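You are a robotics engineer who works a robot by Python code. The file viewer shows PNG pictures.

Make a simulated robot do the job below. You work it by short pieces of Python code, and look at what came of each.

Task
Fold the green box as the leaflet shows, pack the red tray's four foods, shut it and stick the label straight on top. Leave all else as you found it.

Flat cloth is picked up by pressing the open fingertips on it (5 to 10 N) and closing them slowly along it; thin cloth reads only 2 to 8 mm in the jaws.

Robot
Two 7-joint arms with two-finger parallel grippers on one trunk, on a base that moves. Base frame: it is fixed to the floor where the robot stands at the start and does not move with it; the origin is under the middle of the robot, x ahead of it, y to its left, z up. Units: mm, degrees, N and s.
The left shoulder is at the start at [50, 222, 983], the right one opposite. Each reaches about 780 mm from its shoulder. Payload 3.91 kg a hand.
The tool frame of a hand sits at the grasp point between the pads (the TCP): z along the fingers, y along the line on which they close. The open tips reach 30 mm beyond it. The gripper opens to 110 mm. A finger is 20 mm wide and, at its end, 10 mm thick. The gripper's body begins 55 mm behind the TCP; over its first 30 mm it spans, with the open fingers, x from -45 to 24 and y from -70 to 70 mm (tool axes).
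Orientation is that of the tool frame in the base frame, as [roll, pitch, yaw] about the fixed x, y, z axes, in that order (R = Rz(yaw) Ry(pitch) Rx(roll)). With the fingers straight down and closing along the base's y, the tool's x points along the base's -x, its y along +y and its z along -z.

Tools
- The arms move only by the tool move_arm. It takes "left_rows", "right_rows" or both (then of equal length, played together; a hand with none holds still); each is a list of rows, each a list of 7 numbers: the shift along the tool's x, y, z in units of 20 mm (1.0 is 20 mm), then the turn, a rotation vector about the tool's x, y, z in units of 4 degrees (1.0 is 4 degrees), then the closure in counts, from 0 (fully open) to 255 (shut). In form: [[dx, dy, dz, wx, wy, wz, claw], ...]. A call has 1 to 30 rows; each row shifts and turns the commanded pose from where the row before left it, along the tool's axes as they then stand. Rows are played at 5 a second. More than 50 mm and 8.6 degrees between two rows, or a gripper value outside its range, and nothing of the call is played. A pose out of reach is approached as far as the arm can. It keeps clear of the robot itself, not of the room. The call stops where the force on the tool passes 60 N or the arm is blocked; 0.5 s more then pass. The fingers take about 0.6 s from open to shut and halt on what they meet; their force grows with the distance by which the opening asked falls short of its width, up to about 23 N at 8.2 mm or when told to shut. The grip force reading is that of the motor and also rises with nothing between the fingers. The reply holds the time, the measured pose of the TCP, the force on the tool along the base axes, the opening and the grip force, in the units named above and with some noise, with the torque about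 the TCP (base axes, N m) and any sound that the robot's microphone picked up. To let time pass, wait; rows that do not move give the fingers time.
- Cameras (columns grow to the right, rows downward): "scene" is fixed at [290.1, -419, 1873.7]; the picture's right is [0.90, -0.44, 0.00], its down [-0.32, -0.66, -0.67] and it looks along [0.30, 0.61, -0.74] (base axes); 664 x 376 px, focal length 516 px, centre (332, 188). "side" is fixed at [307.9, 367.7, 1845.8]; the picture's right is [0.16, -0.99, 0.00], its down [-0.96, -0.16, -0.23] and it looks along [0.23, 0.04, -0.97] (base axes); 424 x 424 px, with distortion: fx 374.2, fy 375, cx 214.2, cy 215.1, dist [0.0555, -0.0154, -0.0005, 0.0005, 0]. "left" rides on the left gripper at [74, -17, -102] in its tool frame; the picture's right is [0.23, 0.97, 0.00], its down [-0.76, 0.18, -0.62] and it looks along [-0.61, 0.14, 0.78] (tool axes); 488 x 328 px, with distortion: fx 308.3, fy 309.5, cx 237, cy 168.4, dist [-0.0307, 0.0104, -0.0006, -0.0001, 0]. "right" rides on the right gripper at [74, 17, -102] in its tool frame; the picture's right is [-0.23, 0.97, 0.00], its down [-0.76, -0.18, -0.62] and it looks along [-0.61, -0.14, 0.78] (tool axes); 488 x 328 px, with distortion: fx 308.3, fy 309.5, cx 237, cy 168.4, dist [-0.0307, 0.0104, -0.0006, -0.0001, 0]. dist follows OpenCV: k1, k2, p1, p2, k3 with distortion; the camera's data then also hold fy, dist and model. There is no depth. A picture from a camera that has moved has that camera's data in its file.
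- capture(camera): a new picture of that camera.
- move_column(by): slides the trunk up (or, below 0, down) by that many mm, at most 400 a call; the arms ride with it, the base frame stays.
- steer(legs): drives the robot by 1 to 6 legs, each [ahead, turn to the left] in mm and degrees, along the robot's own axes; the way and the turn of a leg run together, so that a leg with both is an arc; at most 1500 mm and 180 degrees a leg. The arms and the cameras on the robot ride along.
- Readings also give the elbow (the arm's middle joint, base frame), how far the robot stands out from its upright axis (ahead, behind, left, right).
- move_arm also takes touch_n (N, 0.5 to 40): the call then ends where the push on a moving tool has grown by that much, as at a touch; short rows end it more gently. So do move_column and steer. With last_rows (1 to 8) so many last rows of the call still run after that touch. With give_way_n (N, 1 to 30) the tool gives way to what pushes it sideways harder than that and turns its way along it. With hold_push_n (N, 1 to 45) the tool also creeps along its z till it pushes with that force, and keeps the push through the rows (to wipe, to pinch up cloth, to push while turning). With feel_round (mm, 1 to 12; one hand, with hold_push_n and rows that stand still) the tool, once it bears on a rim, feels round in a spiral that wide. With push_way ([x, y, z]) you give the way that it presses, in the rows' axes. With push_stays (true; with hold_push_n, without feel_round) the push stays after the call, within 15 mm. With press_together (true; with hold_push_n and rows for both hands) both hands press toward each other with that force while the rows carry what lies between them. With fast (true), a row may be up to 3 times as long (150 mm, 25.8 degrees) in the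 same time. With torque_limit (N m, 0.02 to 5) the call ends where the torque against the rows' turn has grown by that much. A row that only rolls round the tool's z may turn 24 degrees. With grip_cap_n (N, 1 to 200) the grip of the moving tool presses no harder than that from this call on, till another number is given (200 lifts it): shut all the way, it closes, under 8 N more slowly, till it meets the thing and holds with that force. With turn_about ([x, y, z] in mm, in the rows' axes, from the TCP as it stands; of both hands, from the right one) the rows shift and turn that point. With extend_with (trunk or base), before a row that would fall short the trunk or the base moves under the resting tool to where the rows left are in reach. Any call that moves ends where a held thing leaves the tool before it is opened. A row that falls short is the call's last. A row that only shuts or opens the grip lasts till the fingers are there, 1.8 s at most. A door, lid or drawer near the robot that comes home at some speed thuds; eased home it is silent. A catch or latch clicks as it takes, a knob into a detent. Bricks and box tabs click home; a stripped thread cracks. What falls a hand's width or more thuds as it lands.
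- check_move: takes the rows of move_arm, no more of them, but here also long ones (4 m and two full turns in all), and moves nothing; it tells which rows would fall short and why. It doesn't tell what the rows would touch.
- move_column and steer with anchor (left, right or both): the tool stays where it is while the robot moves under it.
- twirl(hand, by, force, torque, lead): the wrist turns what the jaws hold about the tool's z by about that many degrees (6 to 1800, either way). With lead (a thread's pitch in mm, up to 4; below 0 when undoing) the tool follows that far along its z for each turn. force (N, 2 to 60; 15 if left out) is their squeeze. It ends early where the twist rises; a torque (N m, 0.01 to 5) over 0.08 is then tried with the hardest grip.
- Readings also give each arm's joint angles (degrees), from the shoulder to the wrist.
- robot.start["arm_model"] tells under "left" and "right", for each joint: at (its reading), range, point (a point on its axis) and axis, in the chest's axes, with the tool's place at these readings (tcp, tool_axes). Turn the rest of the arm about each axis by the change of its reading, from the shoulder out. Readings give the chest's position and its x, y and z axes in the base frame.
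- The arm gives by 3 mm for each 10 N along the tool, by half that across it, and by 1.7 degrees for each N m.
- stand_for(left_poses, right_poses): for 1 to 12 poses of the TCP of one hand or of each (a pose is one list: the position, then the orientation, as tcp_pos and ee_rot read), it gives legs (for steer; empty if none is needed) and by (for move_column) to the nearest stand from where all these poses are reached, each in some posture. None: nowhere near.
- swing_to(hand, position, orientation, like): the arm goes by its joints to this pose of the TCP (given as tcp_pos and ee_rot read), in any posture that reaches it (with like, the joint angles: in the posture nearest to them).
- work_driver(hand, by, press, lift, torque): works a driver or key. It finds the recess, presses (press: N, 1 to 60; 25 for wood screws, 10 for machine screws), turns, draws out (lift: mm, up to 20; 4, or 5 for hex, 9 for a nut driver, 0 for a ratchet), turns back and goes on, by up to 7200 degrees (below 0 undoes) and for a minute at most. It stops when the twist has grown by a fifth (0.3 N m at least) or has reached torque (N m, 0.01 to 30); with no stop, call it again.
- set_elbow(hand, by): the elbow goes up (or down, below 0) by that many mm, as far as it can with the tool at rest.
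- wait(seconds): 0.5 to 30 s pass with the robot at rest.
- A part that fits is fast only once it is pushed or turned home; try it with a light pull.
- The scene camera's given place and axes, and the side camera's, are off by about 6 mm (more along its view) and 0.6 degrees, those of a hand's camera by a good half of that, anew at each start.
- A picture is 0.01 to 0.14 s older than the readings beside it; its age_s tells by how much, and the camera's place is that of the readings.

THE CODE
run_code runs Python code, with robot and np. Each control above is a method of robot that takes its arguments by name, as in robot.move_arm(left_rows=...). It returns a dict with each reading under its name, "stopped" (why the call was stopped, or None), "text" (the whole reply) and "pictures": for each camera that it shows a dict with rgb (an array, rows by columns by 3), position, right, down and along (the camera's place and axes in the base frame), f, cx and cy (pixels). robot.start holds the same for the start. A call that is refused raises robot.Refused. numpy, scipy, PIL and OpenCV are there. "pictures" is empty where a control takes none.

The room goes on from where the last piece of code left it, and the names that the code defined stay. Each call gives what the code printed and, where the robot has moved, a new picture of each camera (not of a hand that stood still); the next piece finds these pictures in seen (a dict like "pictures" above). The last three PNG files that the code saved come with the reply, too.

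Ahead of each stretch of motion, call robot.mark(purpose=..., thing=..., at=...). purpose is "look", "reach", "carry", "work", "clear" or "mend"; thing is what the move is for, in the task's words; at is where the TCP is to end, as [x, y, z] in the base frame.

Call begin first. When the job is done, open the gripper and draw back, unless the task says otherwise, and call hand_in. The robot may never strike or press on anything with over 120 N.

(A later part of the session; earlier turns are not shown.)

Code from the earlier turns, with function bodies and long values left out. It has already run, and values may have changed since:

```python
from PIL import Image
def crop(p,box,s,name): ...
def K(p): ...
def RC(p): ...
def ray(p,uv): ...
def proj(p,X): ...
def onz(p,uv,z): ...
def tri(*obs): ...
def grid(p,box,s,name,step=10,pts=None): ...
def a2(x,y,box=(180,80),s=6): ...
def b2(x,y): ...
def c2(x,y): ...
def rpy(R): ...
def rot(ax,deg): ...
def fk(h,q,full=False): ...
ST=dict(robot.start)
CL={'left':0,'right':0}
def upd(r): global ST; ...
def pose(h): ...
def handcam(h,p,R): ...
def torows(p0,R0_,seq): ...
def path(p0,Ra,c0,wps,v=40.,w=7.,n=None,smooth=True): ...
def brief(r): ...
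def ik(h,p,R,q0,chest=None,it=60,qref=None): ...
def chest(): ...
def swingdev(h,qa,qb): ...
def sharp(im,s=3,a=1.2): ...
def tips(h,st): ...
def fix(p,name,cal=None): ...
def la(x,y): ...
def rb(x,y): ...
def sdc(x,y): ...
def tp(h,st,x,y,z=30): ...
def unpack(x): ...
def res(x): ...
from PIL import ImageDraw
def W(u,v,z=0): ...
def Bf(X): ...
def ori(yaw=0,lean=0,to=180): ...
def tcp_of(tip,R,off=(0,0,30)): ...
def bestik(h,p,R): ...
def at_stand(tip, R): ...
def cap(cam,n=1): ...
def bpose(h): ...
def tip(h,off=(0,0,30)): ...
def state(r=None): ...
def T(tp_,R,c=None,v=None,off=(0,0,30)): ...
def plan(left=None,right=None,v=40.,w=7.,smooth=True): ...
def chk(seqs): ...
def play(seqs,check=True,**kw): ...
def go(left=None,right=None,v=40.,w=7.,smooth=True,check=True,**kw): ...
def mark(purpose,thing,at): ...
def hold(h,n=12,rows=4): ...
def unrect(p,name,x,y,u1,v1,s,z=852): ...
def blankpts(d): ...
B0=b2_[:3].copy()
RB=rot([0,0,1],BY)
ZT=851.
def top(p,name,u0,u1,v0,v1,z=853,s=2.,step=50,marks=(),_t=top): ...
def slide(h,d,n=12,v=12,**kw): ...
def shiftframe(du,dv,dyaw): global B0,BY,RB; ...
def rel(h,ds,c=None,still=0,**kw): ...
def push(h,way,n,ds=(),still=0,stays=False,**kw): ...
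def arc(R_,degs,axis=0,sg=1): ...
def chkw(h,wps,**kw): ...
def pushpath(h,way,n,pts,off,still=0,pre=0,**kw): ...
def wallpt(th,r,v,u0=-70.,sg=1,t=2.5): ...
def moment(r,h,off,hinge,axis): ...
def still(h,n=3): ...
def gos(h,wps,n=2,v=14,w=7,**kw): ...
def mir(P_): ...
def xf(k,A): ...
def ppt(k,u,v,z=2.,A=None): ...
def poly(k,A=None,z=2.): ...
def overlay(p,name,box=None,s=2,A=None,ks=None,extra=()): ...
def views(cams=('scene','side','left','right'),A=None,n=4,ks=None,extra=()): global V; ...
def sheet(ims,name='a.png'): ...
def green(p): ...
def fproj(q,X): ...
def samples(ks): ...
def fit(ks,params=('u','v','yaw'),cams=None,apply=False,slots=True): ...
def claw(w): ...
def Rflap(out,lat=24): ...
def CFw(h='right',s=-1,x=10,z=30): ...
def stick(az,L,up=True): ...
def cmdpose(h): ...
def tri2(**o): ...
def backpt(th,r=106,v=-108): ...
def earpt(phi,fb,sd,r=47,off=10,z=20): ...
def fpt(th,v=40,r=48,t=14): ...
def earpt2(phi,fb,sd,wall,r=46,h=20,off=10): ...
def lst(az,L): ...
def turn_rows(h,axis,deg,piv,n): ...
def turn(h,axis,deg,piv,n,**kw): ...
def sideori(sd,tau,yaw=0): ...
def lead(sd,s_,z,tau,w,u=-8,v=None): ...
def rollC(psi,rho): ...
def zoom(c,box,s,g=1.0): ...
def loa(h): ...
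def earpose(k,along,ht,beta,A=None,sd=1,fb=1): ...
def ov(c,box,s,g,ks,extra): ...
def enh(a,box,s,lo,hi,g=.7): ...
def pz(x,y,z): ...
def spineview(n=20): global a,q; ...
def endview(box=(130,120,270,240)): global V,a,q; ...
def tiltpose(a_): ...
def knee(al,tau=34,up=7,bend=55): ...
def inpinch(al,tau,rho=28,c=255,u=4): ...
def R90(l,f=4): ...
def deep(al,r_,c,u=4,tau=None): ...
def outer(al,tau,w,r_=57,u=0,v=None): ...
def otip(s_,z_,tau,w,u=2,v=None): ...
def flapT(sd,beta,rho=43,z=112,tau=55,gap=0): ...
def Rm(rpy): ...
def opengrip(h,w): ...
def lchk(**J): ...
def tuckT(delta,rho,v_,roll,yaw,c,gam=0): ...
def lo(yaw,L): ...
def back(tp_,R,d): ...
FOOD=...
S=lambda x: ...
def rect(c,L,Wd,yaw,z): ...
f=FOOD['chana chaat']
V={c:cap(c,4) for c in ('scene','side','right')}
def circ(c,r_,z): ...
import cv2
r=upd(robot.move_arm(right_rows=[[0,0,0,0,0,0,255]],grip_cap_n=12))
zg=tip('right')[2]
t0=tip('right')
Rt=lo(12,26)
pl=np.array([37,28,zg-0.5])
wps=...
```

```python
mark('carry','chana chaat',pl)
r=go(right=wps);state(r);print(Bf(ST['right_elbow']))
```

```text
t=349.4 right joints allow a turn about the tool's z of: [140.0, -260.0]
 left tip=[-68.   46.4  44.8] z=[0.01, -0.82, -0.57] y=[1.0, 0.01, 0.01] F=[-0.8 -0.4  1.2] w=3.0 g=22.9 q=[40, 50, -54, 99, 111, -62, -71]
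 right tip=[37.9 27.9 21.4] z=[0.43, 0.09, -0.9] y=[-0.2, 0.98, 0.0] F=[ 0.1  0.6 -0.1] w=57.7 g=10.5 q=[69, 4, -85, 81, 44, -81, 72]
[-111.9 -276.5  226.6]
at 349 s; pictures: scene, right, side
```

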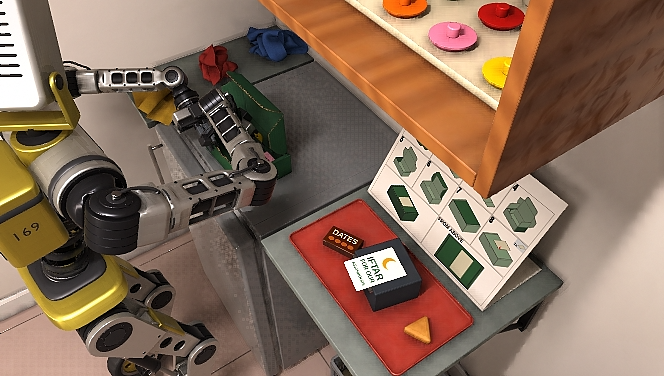

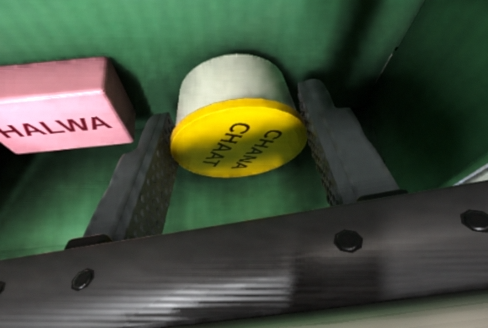

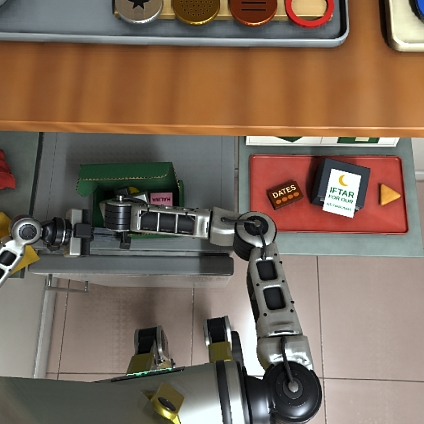

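```python
Vpre=V['right']
r=rel('right',[(0,0,-4),(0,0,-3),(0,0,-2),(0,0,-1.5)],touch_n=2.5);state(r)
VT={c:cap(c,6) for c in('scene','side')}
enh(VT['side']['rgb'],(255,150,410,235),8,0,220,.7).save('a.png')
enh(VT['scene']['rgb'],(310,220,450,350),8,0,220,.7).save('b.png')
```

```text
t=350.8 right joints allow a turn about the tool's z of: [140.0, -260.0] | stopped in row 4 (right hand): the force on the tool changed by as much as was asked; the commanded pose now lies on the row's line, as far along as the tool got
 left tip=[-68.   46.4  44.8] z=[0.01, -0.82, -0.57] y=[1.0, 0.01, 0.01] F=[-0.1  0.1  0.1] w=3.0 g=23.1 q=[40, 50, -54, 99, 111, -62, -71]
 right tip=[37.6 28.4 14. ] z=[0.43, 0.09, -0.9] y=[-0.2, 0.98, 0.0] F=[0.3 0.1 0.4] w=57.7 g=9.9 q=[68, 4, -85, 81, 43, -81, 73]
at 351 s; pictures: scene, right, side, a.png, b.png
```

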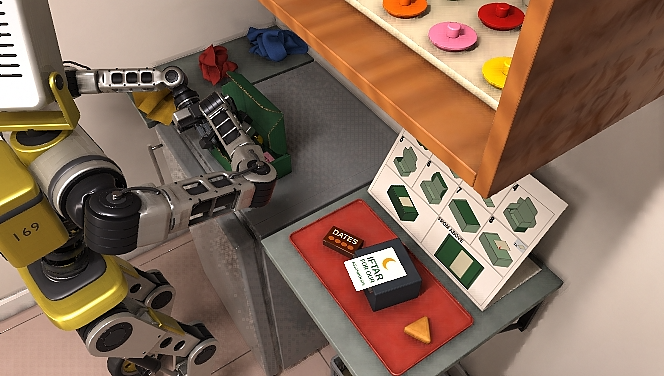

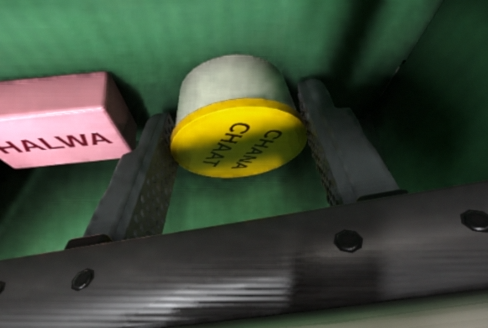

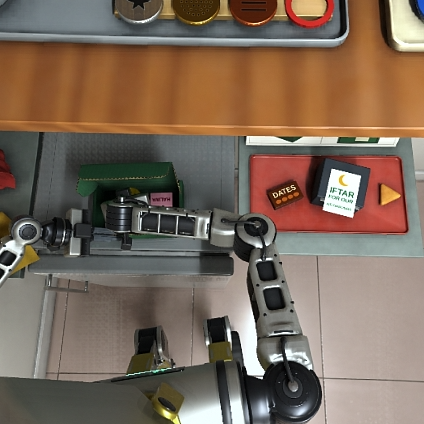

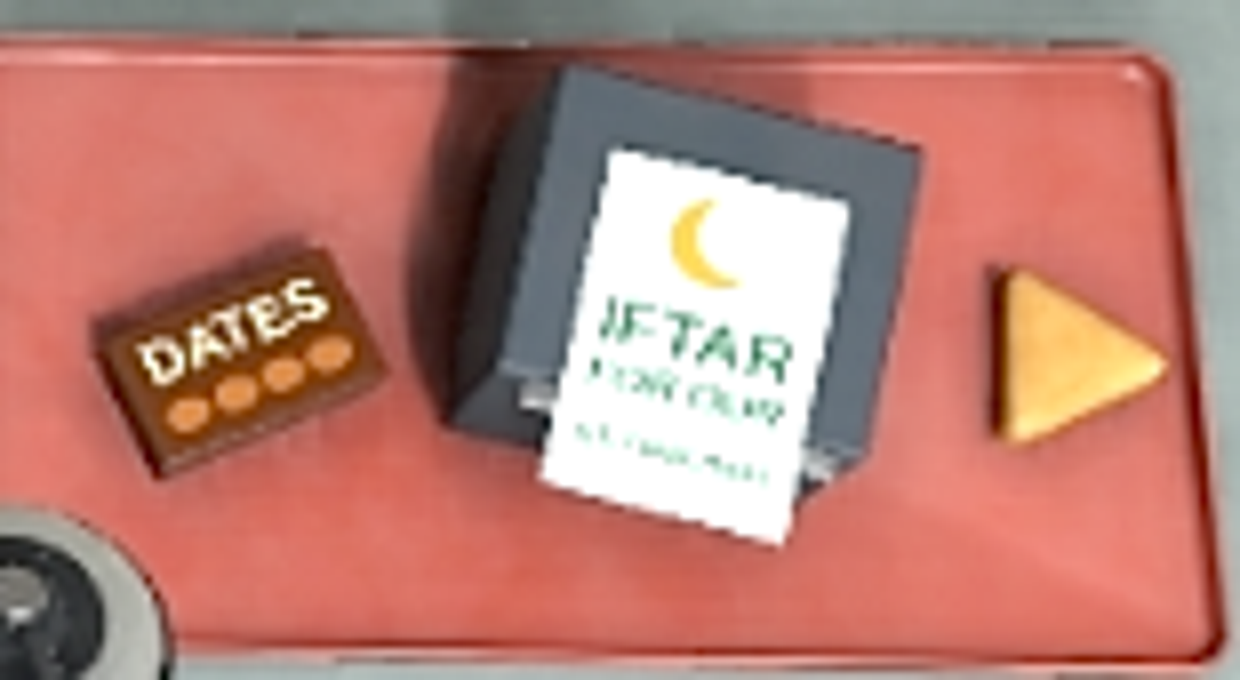

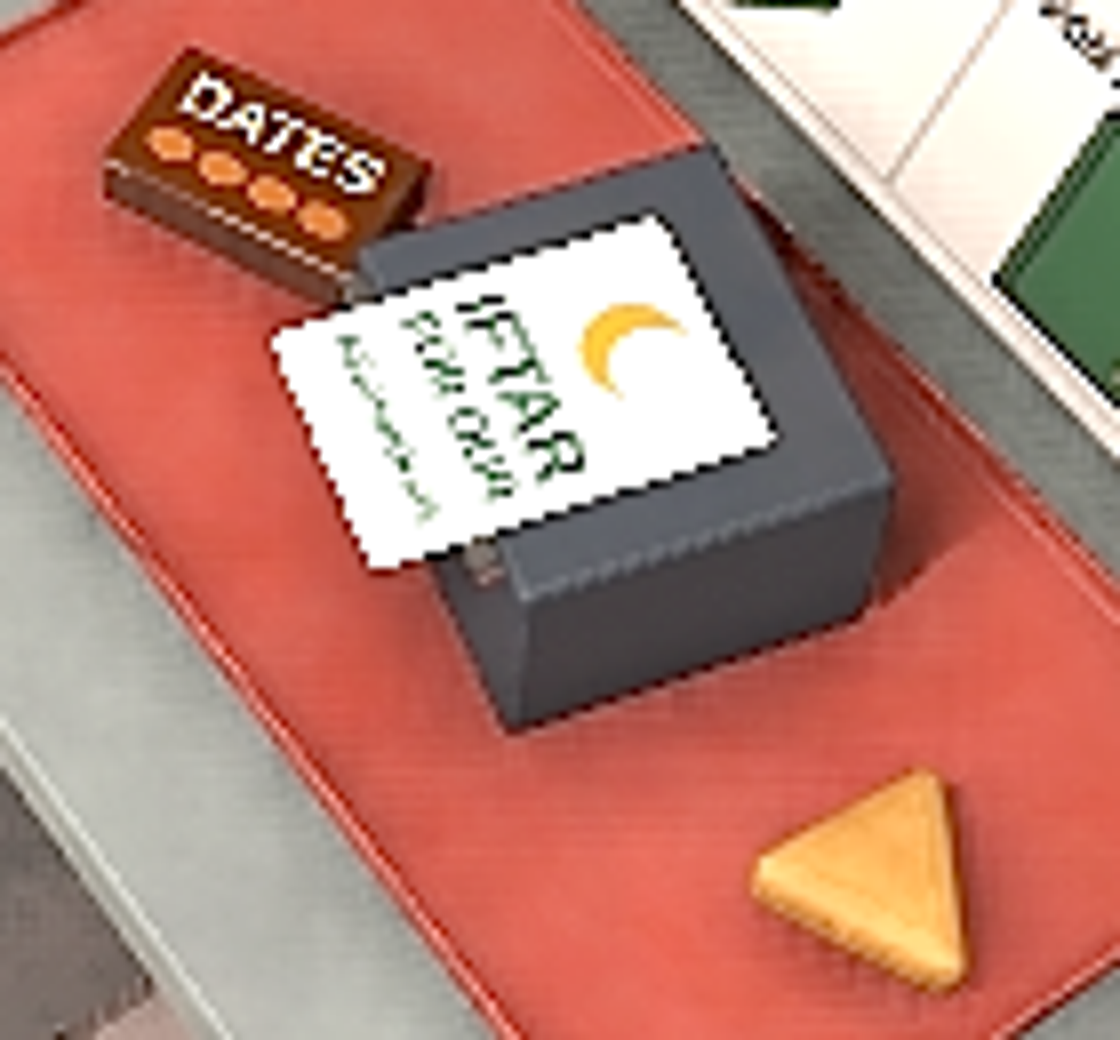

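```python
qs=fix(VT['side'],'side');qc=fix(VT['scene'],'scene');qh=fix(Vpre,'right')
def S_(x,y): return (255+x/8-.5,150+y/8-.5)
def C_(x,y): return (310+x/8-.5,220+y/8-.5)
def H_(x,y): return (250+x/4-.5,y/4-.5)
def tri(obs):
    A=np.zeros((3,3));b=np.zeros(3);L=[]
    for q,uv in obs:
        d=np.array(ray(q,uv)).ravel()[-3:];d=d/np.linalg.norm(d);M=np.eye(3)-np.outer(d,d);A+=M;b+=M@q['position'];L.append((M,q['position']))
    X=np.linalg.solve(A,b);return Bf(X),[round(float(np.linalg.norm(M@(X-p))),1) for M,p in L]
PT={'labBL':[(qs,S_(613,145)),(qc,C_(652,212)),(qh,H_(903,538))],'labBR':[(qs,S_(852,205)),(qc,C_(781,437)),(qh,H_(652,380))],
'labFL':[(qs,S_(537,481)),(qc,C_(268,337))],'labFR':[(qs,S_(782,548)),(qc,C_(374,574))],
'dBL':[(qs,S_(563,60)),(qc,C_(708,143)),(qh,H_(795,622))],'dBR':[(qs,S_(925,150)),(qc,C_(893,478))],'dFL':[(qs,S_(498,365)),(qc,C_(357,243))],'dFR':[(qs,S_(868,455)),(qc,C_(524,602))],
'datBL':[(qs,S_(100,345)),(qc,C_(188,45))],'datFL':[(qs,S_(165,468)),(qc,C_(103,165))],'datBR':[(qs,S_(327,248)),(qc,C_(432,160))],
'samB':[(qs,S_(1013,265)),(qc,C_(935,765))],'samR':[(qs,S_(1175,366)),(qc,C_(968,985))],'samF':[(qs,S_(1008,448)),(qc,C_(750,868))]}
for k,o in PT.items(): print(k,*tri(o),'| fixed only',tri(o[:2])[0])
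print('disp FL bottom',Bf(onz(qs,S_(443,425),ZT+2)),'FR bottom',Bf(onz(qc,C_(510,735),ZT+2)),'BR bottom',Bf(onz(qc,C_(865,618),ZT+2)))
```

```text
labBL [  83.1 -504.8   81.5] [1.8, 1.5, 1.7] | fixed only [  82.4 -504.8   84.9]
labBR [  60.4 -579.2   82. ] [0.8, 1.7, 2.3] | fixed only [  60.9 -579.4   83.6]
labFL [ -26.3 -471.3   80.7] [0.1, 0.1] | fixed only [ -26.3 -471.3   80.7]
labFR [ -49.8 -545.5   80.8] [0.7, 0.7] | fixed only [ -49.8 -545.5   80.8]
dBL [ 114.2 -493.3   76.9] [2.1, 0.7, 1.7] | fixed only [ 114.2 -493.5   78.8]
dBR [  78.4 -605.5   81. ] [0.5, 0.5] | fixed only [  78.4 -605.5   81. ]
dFL [  11.8 -462.3   81.8] [0.3, 0.3] | fixed only [  11.8 -462.3   81.8]
dFR [ -22.4 -575.2   80.7] [0.9, 0.9] | fixed only [ -22.4 -575.2   80.7]
datBL [  40.4 -344.9   25.9] [0.8, 0.8] | fixed only [  40.4 -344.9   25.9]
datFL [  -4.1 -364.    23.4] [0.5, 0.5] | fixed only [  -4.1 -364.    23.4]
datBR [  71.2 -424.    28.2] [0.8, 0.8] | fixed only [  71.2 -424.    28.2]
samB [  56.3 -655.    23.9] [0.4, 0.4] | fixed only [  56.3 -655.    23.9]
samR [  19.8 -704.5   22.6] [0.3, 0.3] | fixed only [  19.8 -704.5   22.6]
samF [  -4.6 -646.7   22.2] [2.0, 2.0] | fixed only [  -4.6 -646.7   22.2]
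disp FL bottom [  13.5 -464.5    2. ] FR bottom [ -19.9 -572.1    2. ] BR bottom [  81.9 -604.     2. ]
at 351 s; pictures: none, as the robot has not moved
```

```python
LAB={'BL':(83,-504.8),'BR':(60.4,-579.2),'FL':(-26.3,-471.3),'FR':(-49.8,-545.5),'z':81.5}
f=FOOD['samosa'];f['R']=lo(53,0);f['p']=np.array((16.5,-663,7.))
pre=back(f['p'],f['R'],60)
t0=tip('right')
wps=[T(back(t0,Rt,72),Rt,claw(66),v=30),T((-15,-30,100),Rt),T((-22,-170,108),Rt),T((-15,-380,130),lo(25,14)),T((5,-620,125),f['R']),T(pre,f['R'],claw(72))]
print(pre,chkw('right',wps))
mark('clear','chana chaat',back(t0,Rt,72))
r=opengrip('right',66)
mark('reach','samosa',pre)
r=go(right=wps);state(r);print(Bf(ST['right_elbow']))
```

```text
[  16.5 -663.    67. ] (21, 'every row is in reach')
t=356.0 right joints allow a turn about the tool's z of: [240.0, -100.0]
 left tip=[-68.   46.3  44.8] z=[0.01, -0.82, -0.57] y=[1.0, 0.0, 0.01] F=[ 0.2 -0.7  0.4] w=3.0 g=22.7 q=[40, 50, -54, 99, 111, -62, -71]
 right tip=[  14.2 -665.    66.2] z=[-0.01, 0.0, -1.0] y=[-0.8, 0.6, 0.01] F=[-0.1  0.1 -0.3] w=72.1 g=0.1 q=[68, 72, -68, 52, 84, -88, -68]
[-256.7 -569.2  300.8]
at 356 s; pictures: scene, right, side
```

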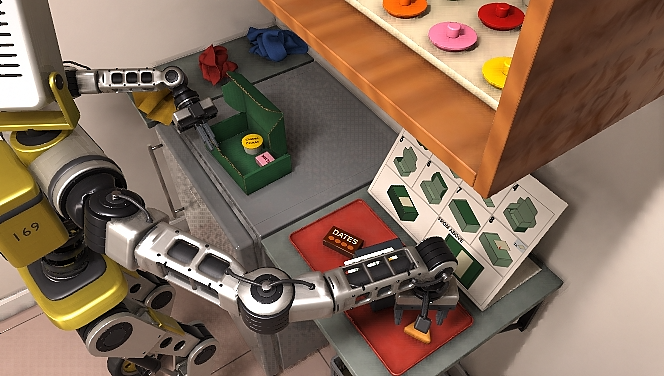

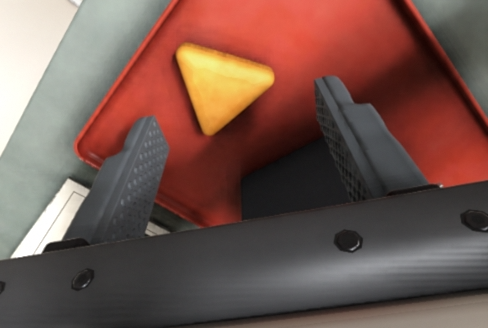

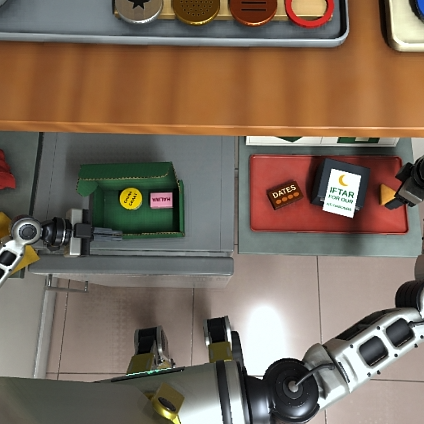

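```python
V['right']=cap('right',3);q=fix(V['right'],'right')
ex=[[(56.3,-655,22),(19.8,-704.5,22),(-4.6,-646.7,22),(56.3,-655,22)]]
overlay(V['right'],'right',(150,20,310,160),6,ks=['front'],extra=ex).save('a.png')
for uv in[(176,52),(208,136),(275,80)]: print(Bf(onz(q,uv,ZT+21)))
```

```text
[  21.5 -697.5   21. ]
[  55.1 -651.5   21. ]
[  -1.2 -643.5   21. ]
at 356 s; pictures: a.png
```

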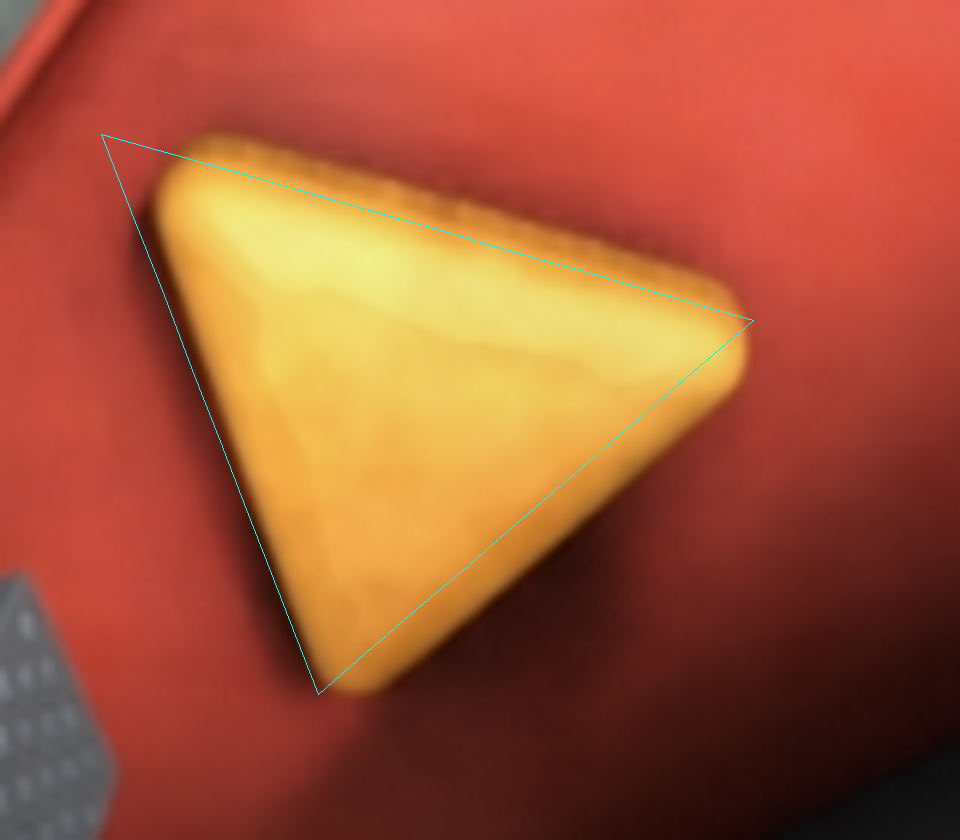

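```python
f['R']=lo(53,10);f['p']=np.array((19,-658.7,8.))
mark('reach','samosa',f['p'])
r=go(right=[T(back(f['p'],f['R'],25),f['R'],claw(68),v=22),T(f['p'],f['R'],claw(68),v=14)]);state(r)
CL['right']=255
r=upd(robot.move_arm(right_rows=[[0,0,0,0,0,0,255]],grip_cap_n=8));state(r)
```

```text
t=357.2 right joints allow a turn about the tool's z of: [240.0, -90.0]
 left tip=[-68.   46.5  44.8] z=[0.01, -0.82, -0.57] y=[1.0, 0.01, 0.01] F=[-0.9 -0.2 -0.2] w=3.0 g=22.7 q=[40, 50, -54, 99, 111, -62, -71]
 right tip=[  21.  -657.7    9. ] z=[0.11, 0.13, -0.99] y=[-0.8, 0.6, -0.01] F=[ 0.4 -0.3  0.2] w=67.6 g=0.0 q=[58, 71, -65, 46, 96, -76, -76]
t=358.7 right joints allow a turn about the tool's z of: [240.0, -90.0]
 left tip=[-68.1  46.4  44.8] z=[0.01, -0.82, -0.57] y=[1.0, 0.01, 0.01] F=[-0.1 -0.6  0.2] w=3.0 g=22.8 q=[40, 50, -54, 99, 111, -62, -71]
 right tip=[  21.2 -657.4    9.1] z=[0.11, 0.13, -0.99] y=[-0.8, 0.6, -0.01] F=[ 0.3 -0.1  0.1] w=53.7 g=7.2 q=[58, 71, -65, 46, 96, -76, -76]
at 359 s; pictures: scene, right, side
```

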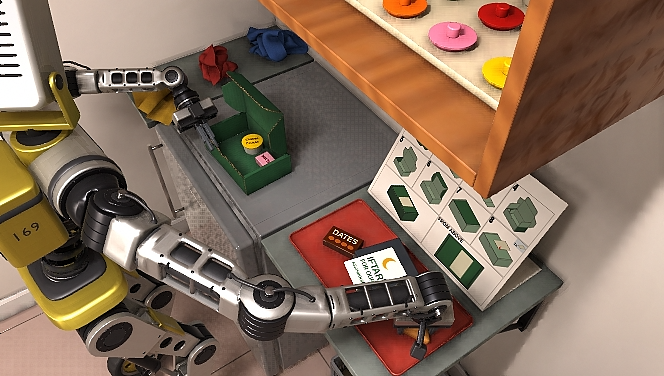

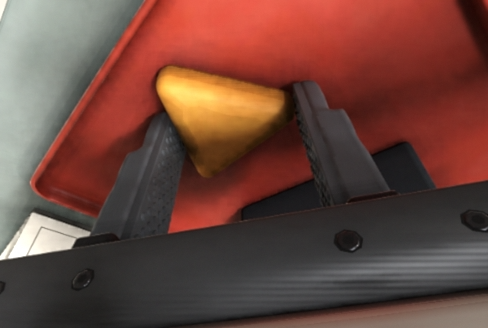

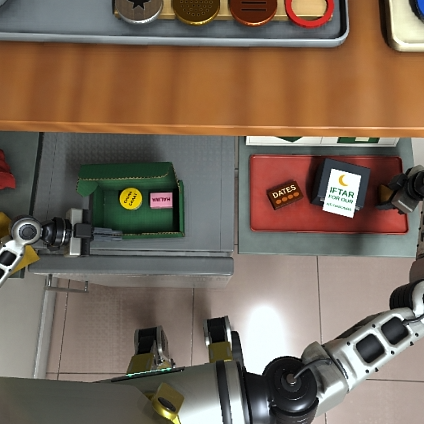

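```python
zg=tip('right')[2];t0=tip('right');Rt=lo(0,10);pl=np.array([-23,-52,zg-0.5])
wps=[T(t0+[-3,-5,45],f['R'],v=28),T(t0+[-10,-5,105],f['R']),T((-10,-540,125),lo(38,10)),T((-25,-330,115),lo(10,10)),T((-30,-170,98),Rt),T((-30,-58,92),Rt,v=28),T((-26,-52,60),Rt,v=22),T(pl+[0,0,7],Rt,v=18)]
print(chkw('right',wps))
mark('carry','samosa',pl)
r=go(right=wps);state(r)
```

```text
(25, 'every row is in reach')
t=364.2 right joints allow a turn about the tool's z of: [120.0, -260.0]
 left tip=[-68.1  46.4  44.8] z=[0.01, -0.82, -0.57] y=[1.0, 0.0, 0.01] F=[-0.1 -0.7 -0.7] w=3.0 g=22.8 q=[40, 50, -54, 99, 111, -62, -71]
 right tip=[-21.5 -52.1  17.3] z=[0.18, 0.0, -0.98] y=[-0.0, 1.0, 0.0] F=[-0.1 -0.6  0.3] w=53.7 g=6.6 q=[68, 16, -82, 95, 58, -92, 83]
at 364 s; pictures: scene, right, side
```

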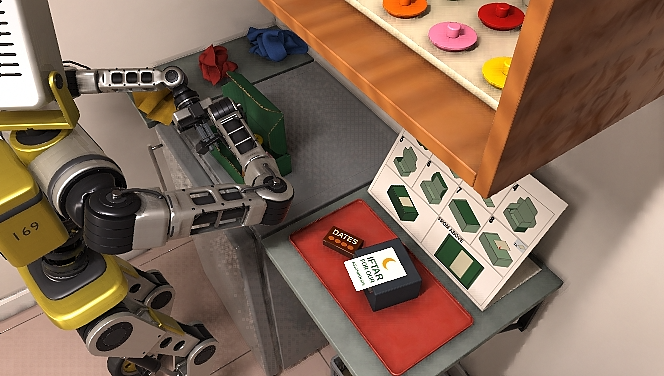

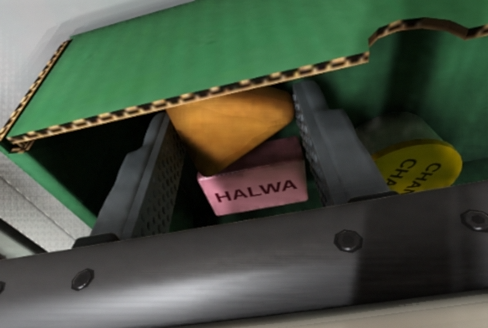

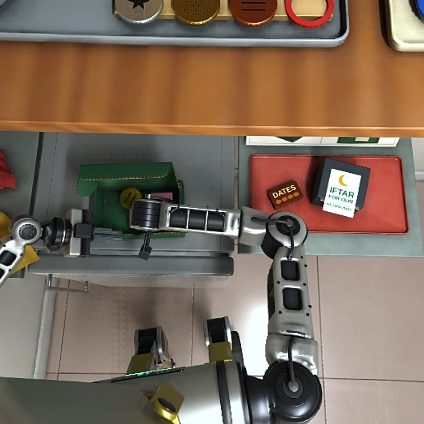

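```python
r=rel('right',[(-1.5,0,-4),(-0.5,0,-3),(0,0,-2),(0,0,-1.5)],touch_n=2.5);state(r)
t0=tip('right')
f=FOOD['dates'];f['R']=lo(21.5,10);y=np.radians(21.5)
f['c']=np.array((33.8,-394.));f['p']=np.r_[f['c']-7*np.array([np.cos(y),np.sin(y)]),9.]
pre=back(f['p'],f['R'],62)
wps=[T((-27,-52,60),Rt,claw(60),v=28),T((-30,-60,92),Rt,claw(60)),T((-30,-170,98),Rt,claw(80)),T((0,-360,100),f['R'],claw(98)),T(pre,f['R'],claw(98),v=30)]
print(pre,chkw('right',wps))
if t0[2]<11.5:
    mark('clear','samosa',(-30,-60,92))
    r=opengrip('right',60)
    mark('reach','dates',pre)
    r=go(right=wps);state(r);print(Bf(ST['right_elbow']))
```

```text
t=365.8 right joints allow a turn about the tool's z of: [130.0, -260.0] | stopped in row 4 (right hand): the force on the tool changed by as much as was asked; the commanded pose now lies on the row's line, as far along as the tool got
 left tip=[-68.1  46.4  44.8] z=[0.01, -0.82, -0.57] y=[1.0, 0.0, 0.01] F=[-0.2 -0.1 -0.4] w=3.0 g=23.4 q=[40, 50, -54, 99, 111, -62, -71]
 right tip=[-24.1 -50.3   9.1] z=[0.18, 0.0, -0.98] y=[-0.0, 1.0, 0.0] F=[-0.6  0.3 -0.5] w=53.7 g=7.2 q=[66, 15, -83, 94, 57, -91, 83]
[  17.3 -400.5   70.1] (13, 'every row is in reach')
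t=369.5 right joints allow a turn about the tool's z of: [150.0, -180.0]
 left tip=[-68.   46.2  44.8] z=[0.01, -0.82, -0.57] y=[1.0, 0.01, 0.01] F=[-1.1  0.8 -0.2] w=3.0 g=23.0 q=[40, 50, -54, 98, 111, -62, -71]
 right tip=[  19.  -400.4   69.4] z=[0.15, 0.06, -0.99] y=[-0.36, 0.93, 0.0] F=[-0.4  0.6 -1.3] w=97.4 g=0.0 q=[63, 72, -67, 104, 79, -80, 15]
[-260.6 -569.3  294.8]
at 369 s; pictures: scene, right, side
```

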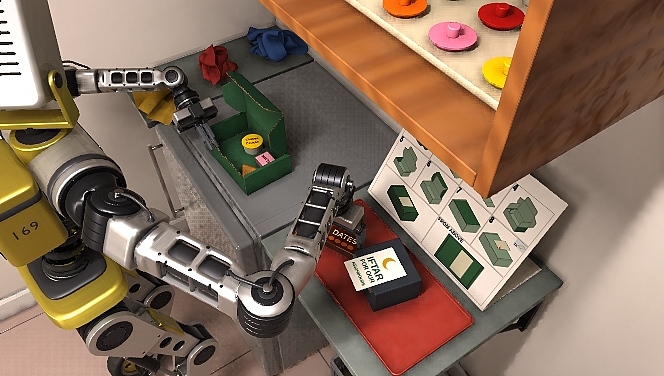

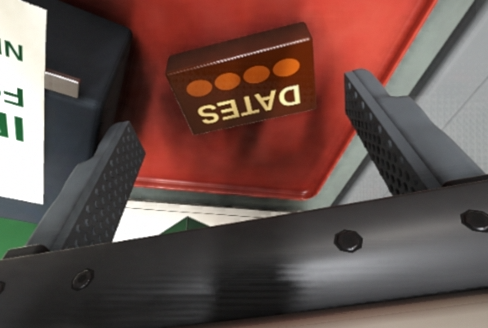

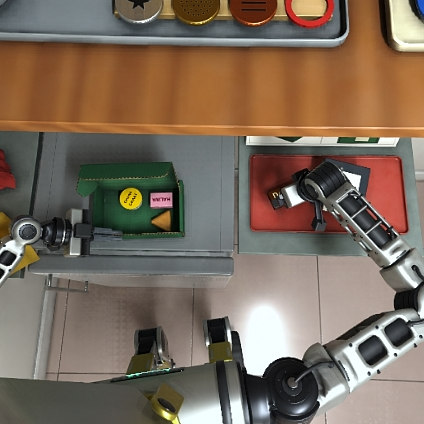

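```python
V['right']=cap('right',4);Vd=V['right'];q=fix(V['right'],'right')
ex=[rect((33.8,-394),85,49,21.5,25),[(*LAB[k],81.5) for k in('BL','FL','FR')],[(114,-493,80),(12,-462,80),(-22,-575,80)]]
overlay(V['right'],'right',(0,0,340,230),3.5,ks=['front'],extra=ex).save('a.png')
for uv in[(166,74),(193,134),(315,109),(311,38)]: print(Bf(onz(q,uv,ZT+25)))
V['side']=cap('side',4);top(V['side'],'side',-90,90,-130,130,z=ZT+22,s=4).save('b.png')
```

```text
[  25.4 -438.    25. ]
[  69.8 -421.3   25. ]
[  40.5 -343.9   25. ]
[  -4.7 -361.    25. ]
Traceback (most recent call last):
  File "code180", line 5, in <module>
    V['side']=cap('side',4);top(V['side'],'side',-90,90,-130,130,z=ZT+22,s=4).save('b.png')
                            ~~~^^^^^^^^^^^^^^^^^^^^^^^^^^^^^^^^^^^^^^^^^^^^^^
  File "code28", line 4, in top
    def top(p,name,u0,u1,v0,v1,z=853,s=2.,step=50,marks=(),_t=top): return _t(p,name,u0,u1,v0,v1,z=z,s=s,step=step,marks=marks)
                                                                           ~~^^^^^^^^^^^^^^^^^^^^^^^^^^^^^^^^^^^^^^^^^^^^^^^^^^
  File "code16", line 7, in top
    im=rect(q,np.r_[o[:2],z]+R@[u1,v1,0],-R[:,1],-R[:,0],v1-v0,u1-u0,s)
TypeError: rect() takes 5 positional arguments but 7 were given
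at 369 s; pictures: a.png
```

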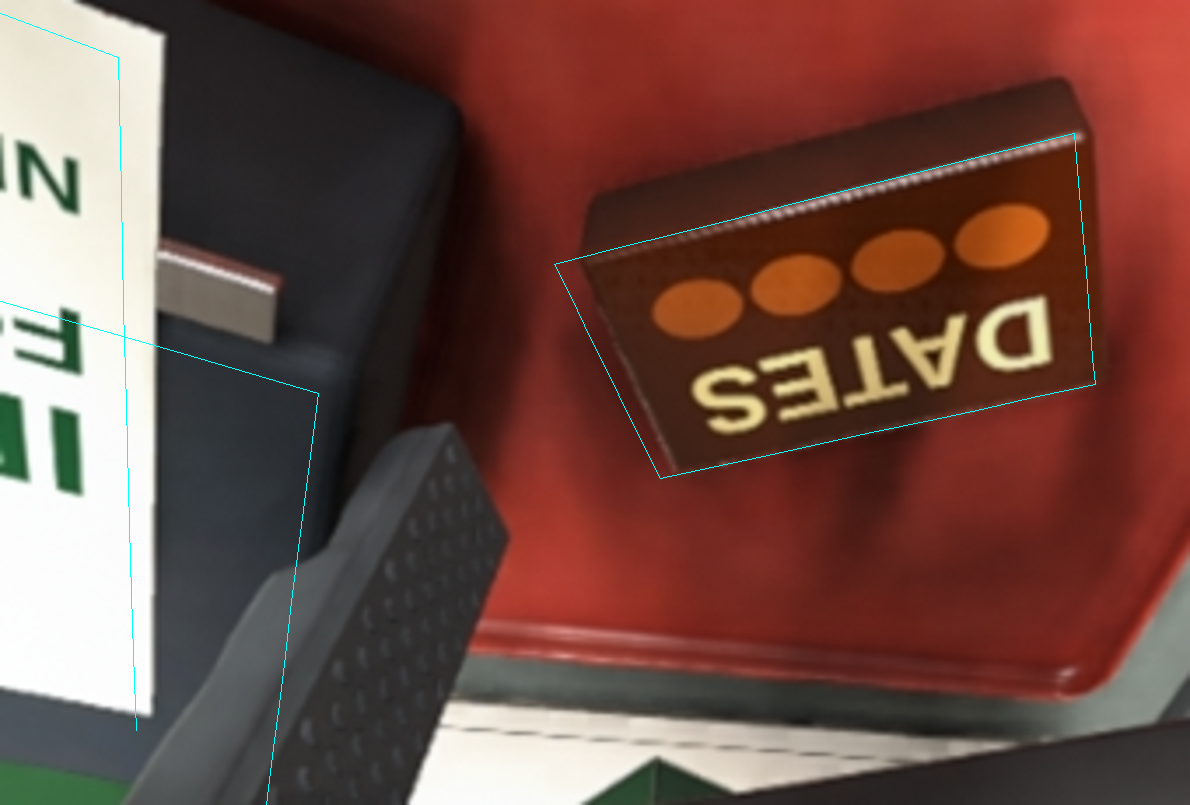

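```python
def topv(p,name,u0,u1,v0,v1,z,s=3.,lines=(),step=50):
    q=fix(p,name);H_=int((u1-u0)*s);W_=int((v1-v0)*s)
    uu,vv=np.meshgrid(u1-(np.arange(H_)+.5)/s,v1-(np.arange(W_)+.5)/s,indexing='ij')
    X=np.r_[B0[:2],ZT]+np.stack([uu,vv,np.full_like(uu,z)],-1).reshape(-1,3)@RB.T
    uv=proj(q,X).reshape(H_,W_,2).astype(np.float32)
    im=Image.fromarray(cv2.remap(p['rgb'],uv[...,0],uv[...,1],cv2.INTER_CUBIC));d=ImageDraw.Draw(im)
    for u in np.arange(np.ceil(u0/step)*step,u1,step): d.line([(0,(u1-u)*s),(10,(u1-u)*s)],fill=(255,255,0));d.text((12,(u1-u)*s-5),'%d'%u,fill=(255,255,0))
    for v in np.arange(np.ceil(v0/step)*step,v1,step): d.line([((v1-v)*s,0),((v1-v)*s,10)],fill=(255,255,0));d.text(((v1-v)*s-8,12),'%d'%v,fill=(255,255,0))
    for L in lines: d.line([((v1-x[1])*s,(u1-x[0])*s) for x in L],fill=(0,255,255))
    return im
topv(V['side'],'side',-90,90,-130,130,22,4,[rect((-28,21),83,48,0,0),rect((0,0),212,137.6,0,0)]).save('b.png')
f['c']=np.array((32.7,-391.3));f['R']=lo(21,10);y=np.radians(21);f['p']=np.r_[f['c']-7*np.array([np.cos(y),np.sin(y)]),9.]
mark('reach','dates',f['p'])
r=go(right=[T(back(f['p'],f['R'],28),f['R'],claw(97),v=22),T(f['p'],f['R'],claw(97),v=14)]);state(r)
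CL['right']=255
r=upd(robot.move_arm(right_rows=[[0,0,0,0,0,0,255]],grip_cap_n=12));state(r)
```

```text
t=370.8 right joints allow a turn about the tool's z of: [160.0, -190.0]
 left tip=[-68.4  46.6  45. ] z=[0.01, -0.82, -0.57] y=[1.0, 0.01, 0.01] F=[-0.5 -0.1  0.4] w=3.0 g=22.7 q=[40, 50, -54, 98, 111, -62, -71]
 right tip=[  23.3 -394.1    8.5] z=[0.17, 0.05, -0.99] y=[-0.36, 0.93, -0.01] F=[-0.9  0.2  1.1] w=97.4 g=0.0 q=[57, 68, -70, 100, 73, -72, 17]
t=371.7 right joints allow a turn about the tool's z of: [160.0, -190.0]
 left tip=[-68.1  46.3  45. ] z=[0.01, -0.82, -0.57] y=[1.0, 0.01, 0.01] F=[-0.1 -0.1 -0.5] w=3.0 g=23.1 q=[40, 50, -54, 98, 111, -62, -71]
 right tip=[  23.7 -394.3    8.6] z=[0.17, 0.06, -0.98] y=[-0.36, 0.93, -0.01] F=[-0.2 -0.9  0.2] w=84.9 g=10.5 q=[57, 68, -70, 100, 73, -72, 16]
at 372 s; pictures: scene, right, side, b.png
```

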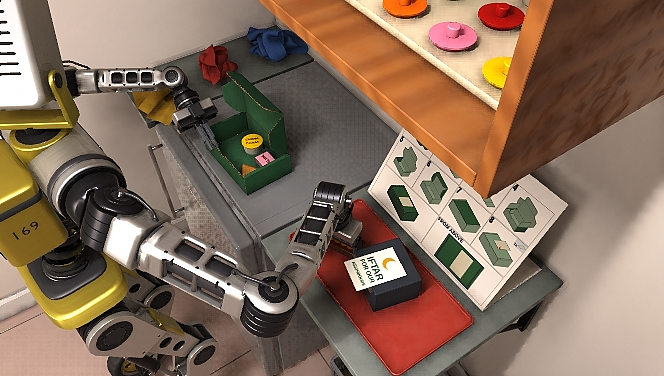

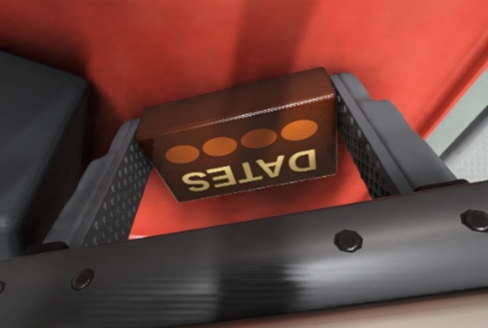

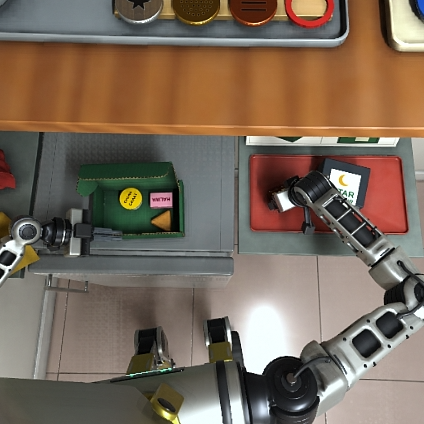

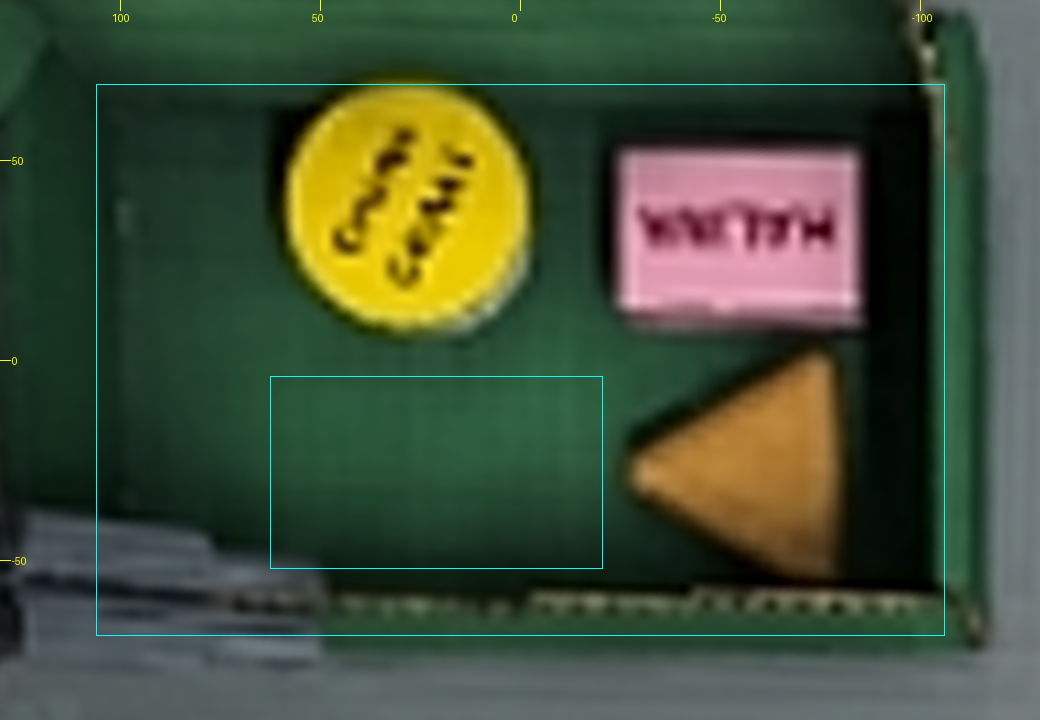

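```python
zg=tip('right')[2];t0=tip('right');Rt=lo(-6,8);pl=np.array([-33,31,zg])
wps=[T(t0+[-5,2,45],f['R'],v=28),T((0,-360,100),lo(18,10)),T((-35,-180,100),lo(4,10)),T((-34,-40,92),Rt),T((-33,26,84),Rt,v=20),T((-33,31,55),Rt,v=18),T(pl+[0,0,24],Rt,v=14)]
print(chkw('right',wps))
mark('carry','dates',pl)
r=go(right=wps);state(r)
```

```text
(18, 'every row is in reach')
t=375.7 right joints allow a turn about the tool's z of: [110.0, -260.0]
 left tip=[-68.1  46.2  44.9] z=[0.01, -0.82, -0.57] y=[1.0, 0.01, 0.01] F=[-0.2 -0.7  0.6] w=3.0 g=23.2 q=[40, 50, -54, 98, 111, -62, -71]
 right tip=[-33.4  29.8  35. ] z=[0.14, -0.01, -0.99] y=[0.1, 1.0, 0.01] F=[-0.1  0.   0.1] w=84.6 g=11.0 q=[69, 0, -81, 80, 60, -94, 89]
at 376 s; pictures: scene, right, side
```

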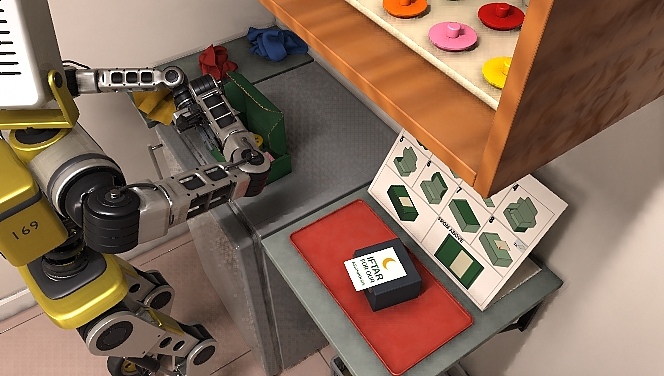

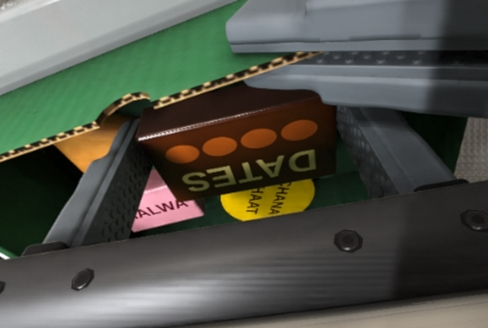

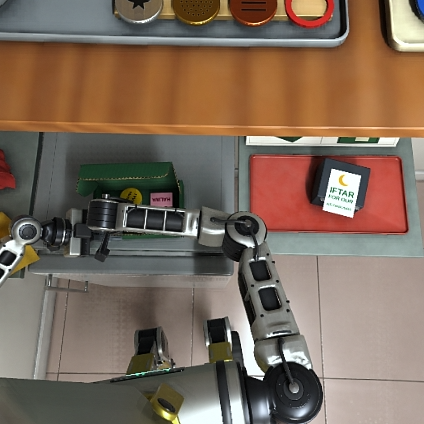

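```python
V['left']=cap('left',3);enh(V['left']['rgb'],(0,0,488,250),2.2,0,200,.7).save('a.png')
r=rel('right',[(0,1,-5),(0,0,-5),(0,0,-5),(0,0,-5),(0,0,-4),(0,0,-2),(0,0,-2)],touch_n=2.5);state(r)
```

```text
t=377.8 right joints allow a turn about the tool's z of: [110.0, -260.0] | stopped in row 7 (right hand): the force on the tool changed by as much as was asked; the commanded pose now lies on the row's line, as far along as the tool got
 left tip=[-68.1  46.2  44.9] z=[0.01, -0.82, -0.57] y=[1.0, 0.0, 0.01] F=[-0.4 -0.1  0.5] w=3.0 g=23.4 q=[40, 50, -54, 98, 111, -62, -71]
 right tip=[-34.2  31.    9.3] z=[0.14, -0.01, -0.99] y=[0.1, 1.0, 0.01] F=[ 0.7 -0.  -0.6] w=84.6 g=11.1 q=[67, -1, -82, 77, 58, -92, 88]
at 378 s; pictures: scene, right, side, a.png
```

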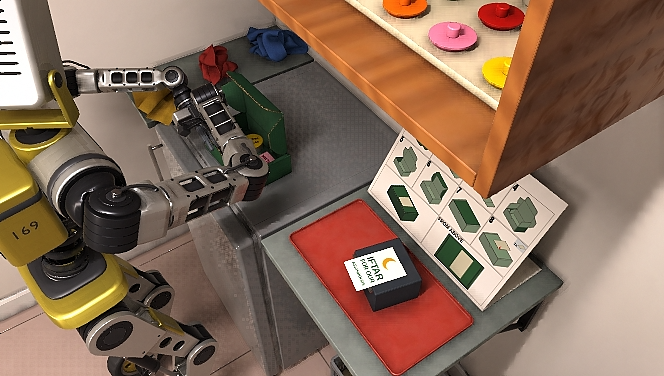

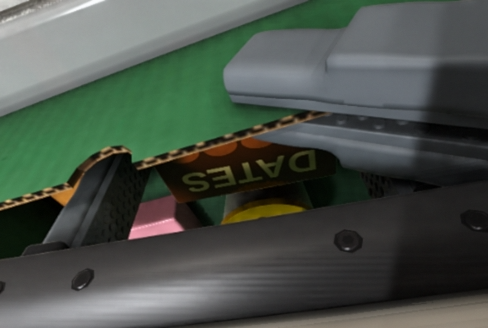

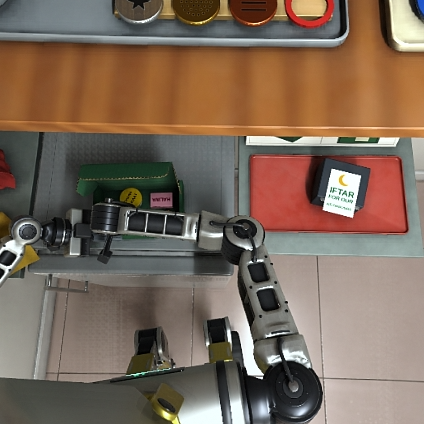

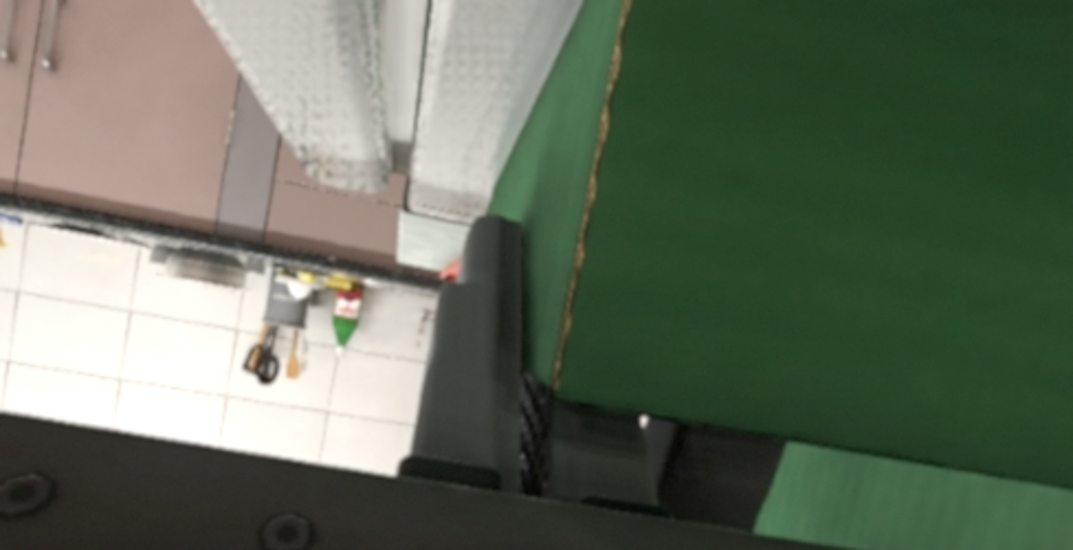

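```python
t0=tip('right')
wps=[T((-35,31,60),Rt,claw(90),v=22),T((-38,28,85),Rt,claw(90)),T((-48,0,150),lo(0,8),claw(110))]
print(chkw('right',wps))
mark('clear','dates',(-48,0,150))
r=opengrip('right',90)
r=go(right=wps);state(r)
V={c:cap(c,5) for c in('scene','side','right','left')}
enh(V['right']['rgb'],(0,0,488,250),2.6,0,200,.7).save('a.png')
overlay(V['right'],'right',(0,0,488,250),2.6).save('b.png')
```

```text
(5, 'every row is in reach')
t=379.9 right joints allow a turn about the tool's z of: [80.0, -260.0]
 left tip=[-68.2  46.1  44.9] z=[0.01, -0.82, -0.57] y=[1.0, 0.01, 0.01] F=[-0.9 -0.7 -0.1] w=3.0 g=22.4 q=[41, 50, -54, 99, 111, -62, -70]
 right tip=[-47.2  -1.2 148.3] z=[0.13, -0.0, -0.99] y=[-0.01, 1.0, -0.0] F=[-0.5 -0.4  0.9] w=109.6 g=0.1 q=[86, 6, -78, 91, 78, -101, 89]
at 380 s; pictures: scene, right, side, a.png, b.png
```

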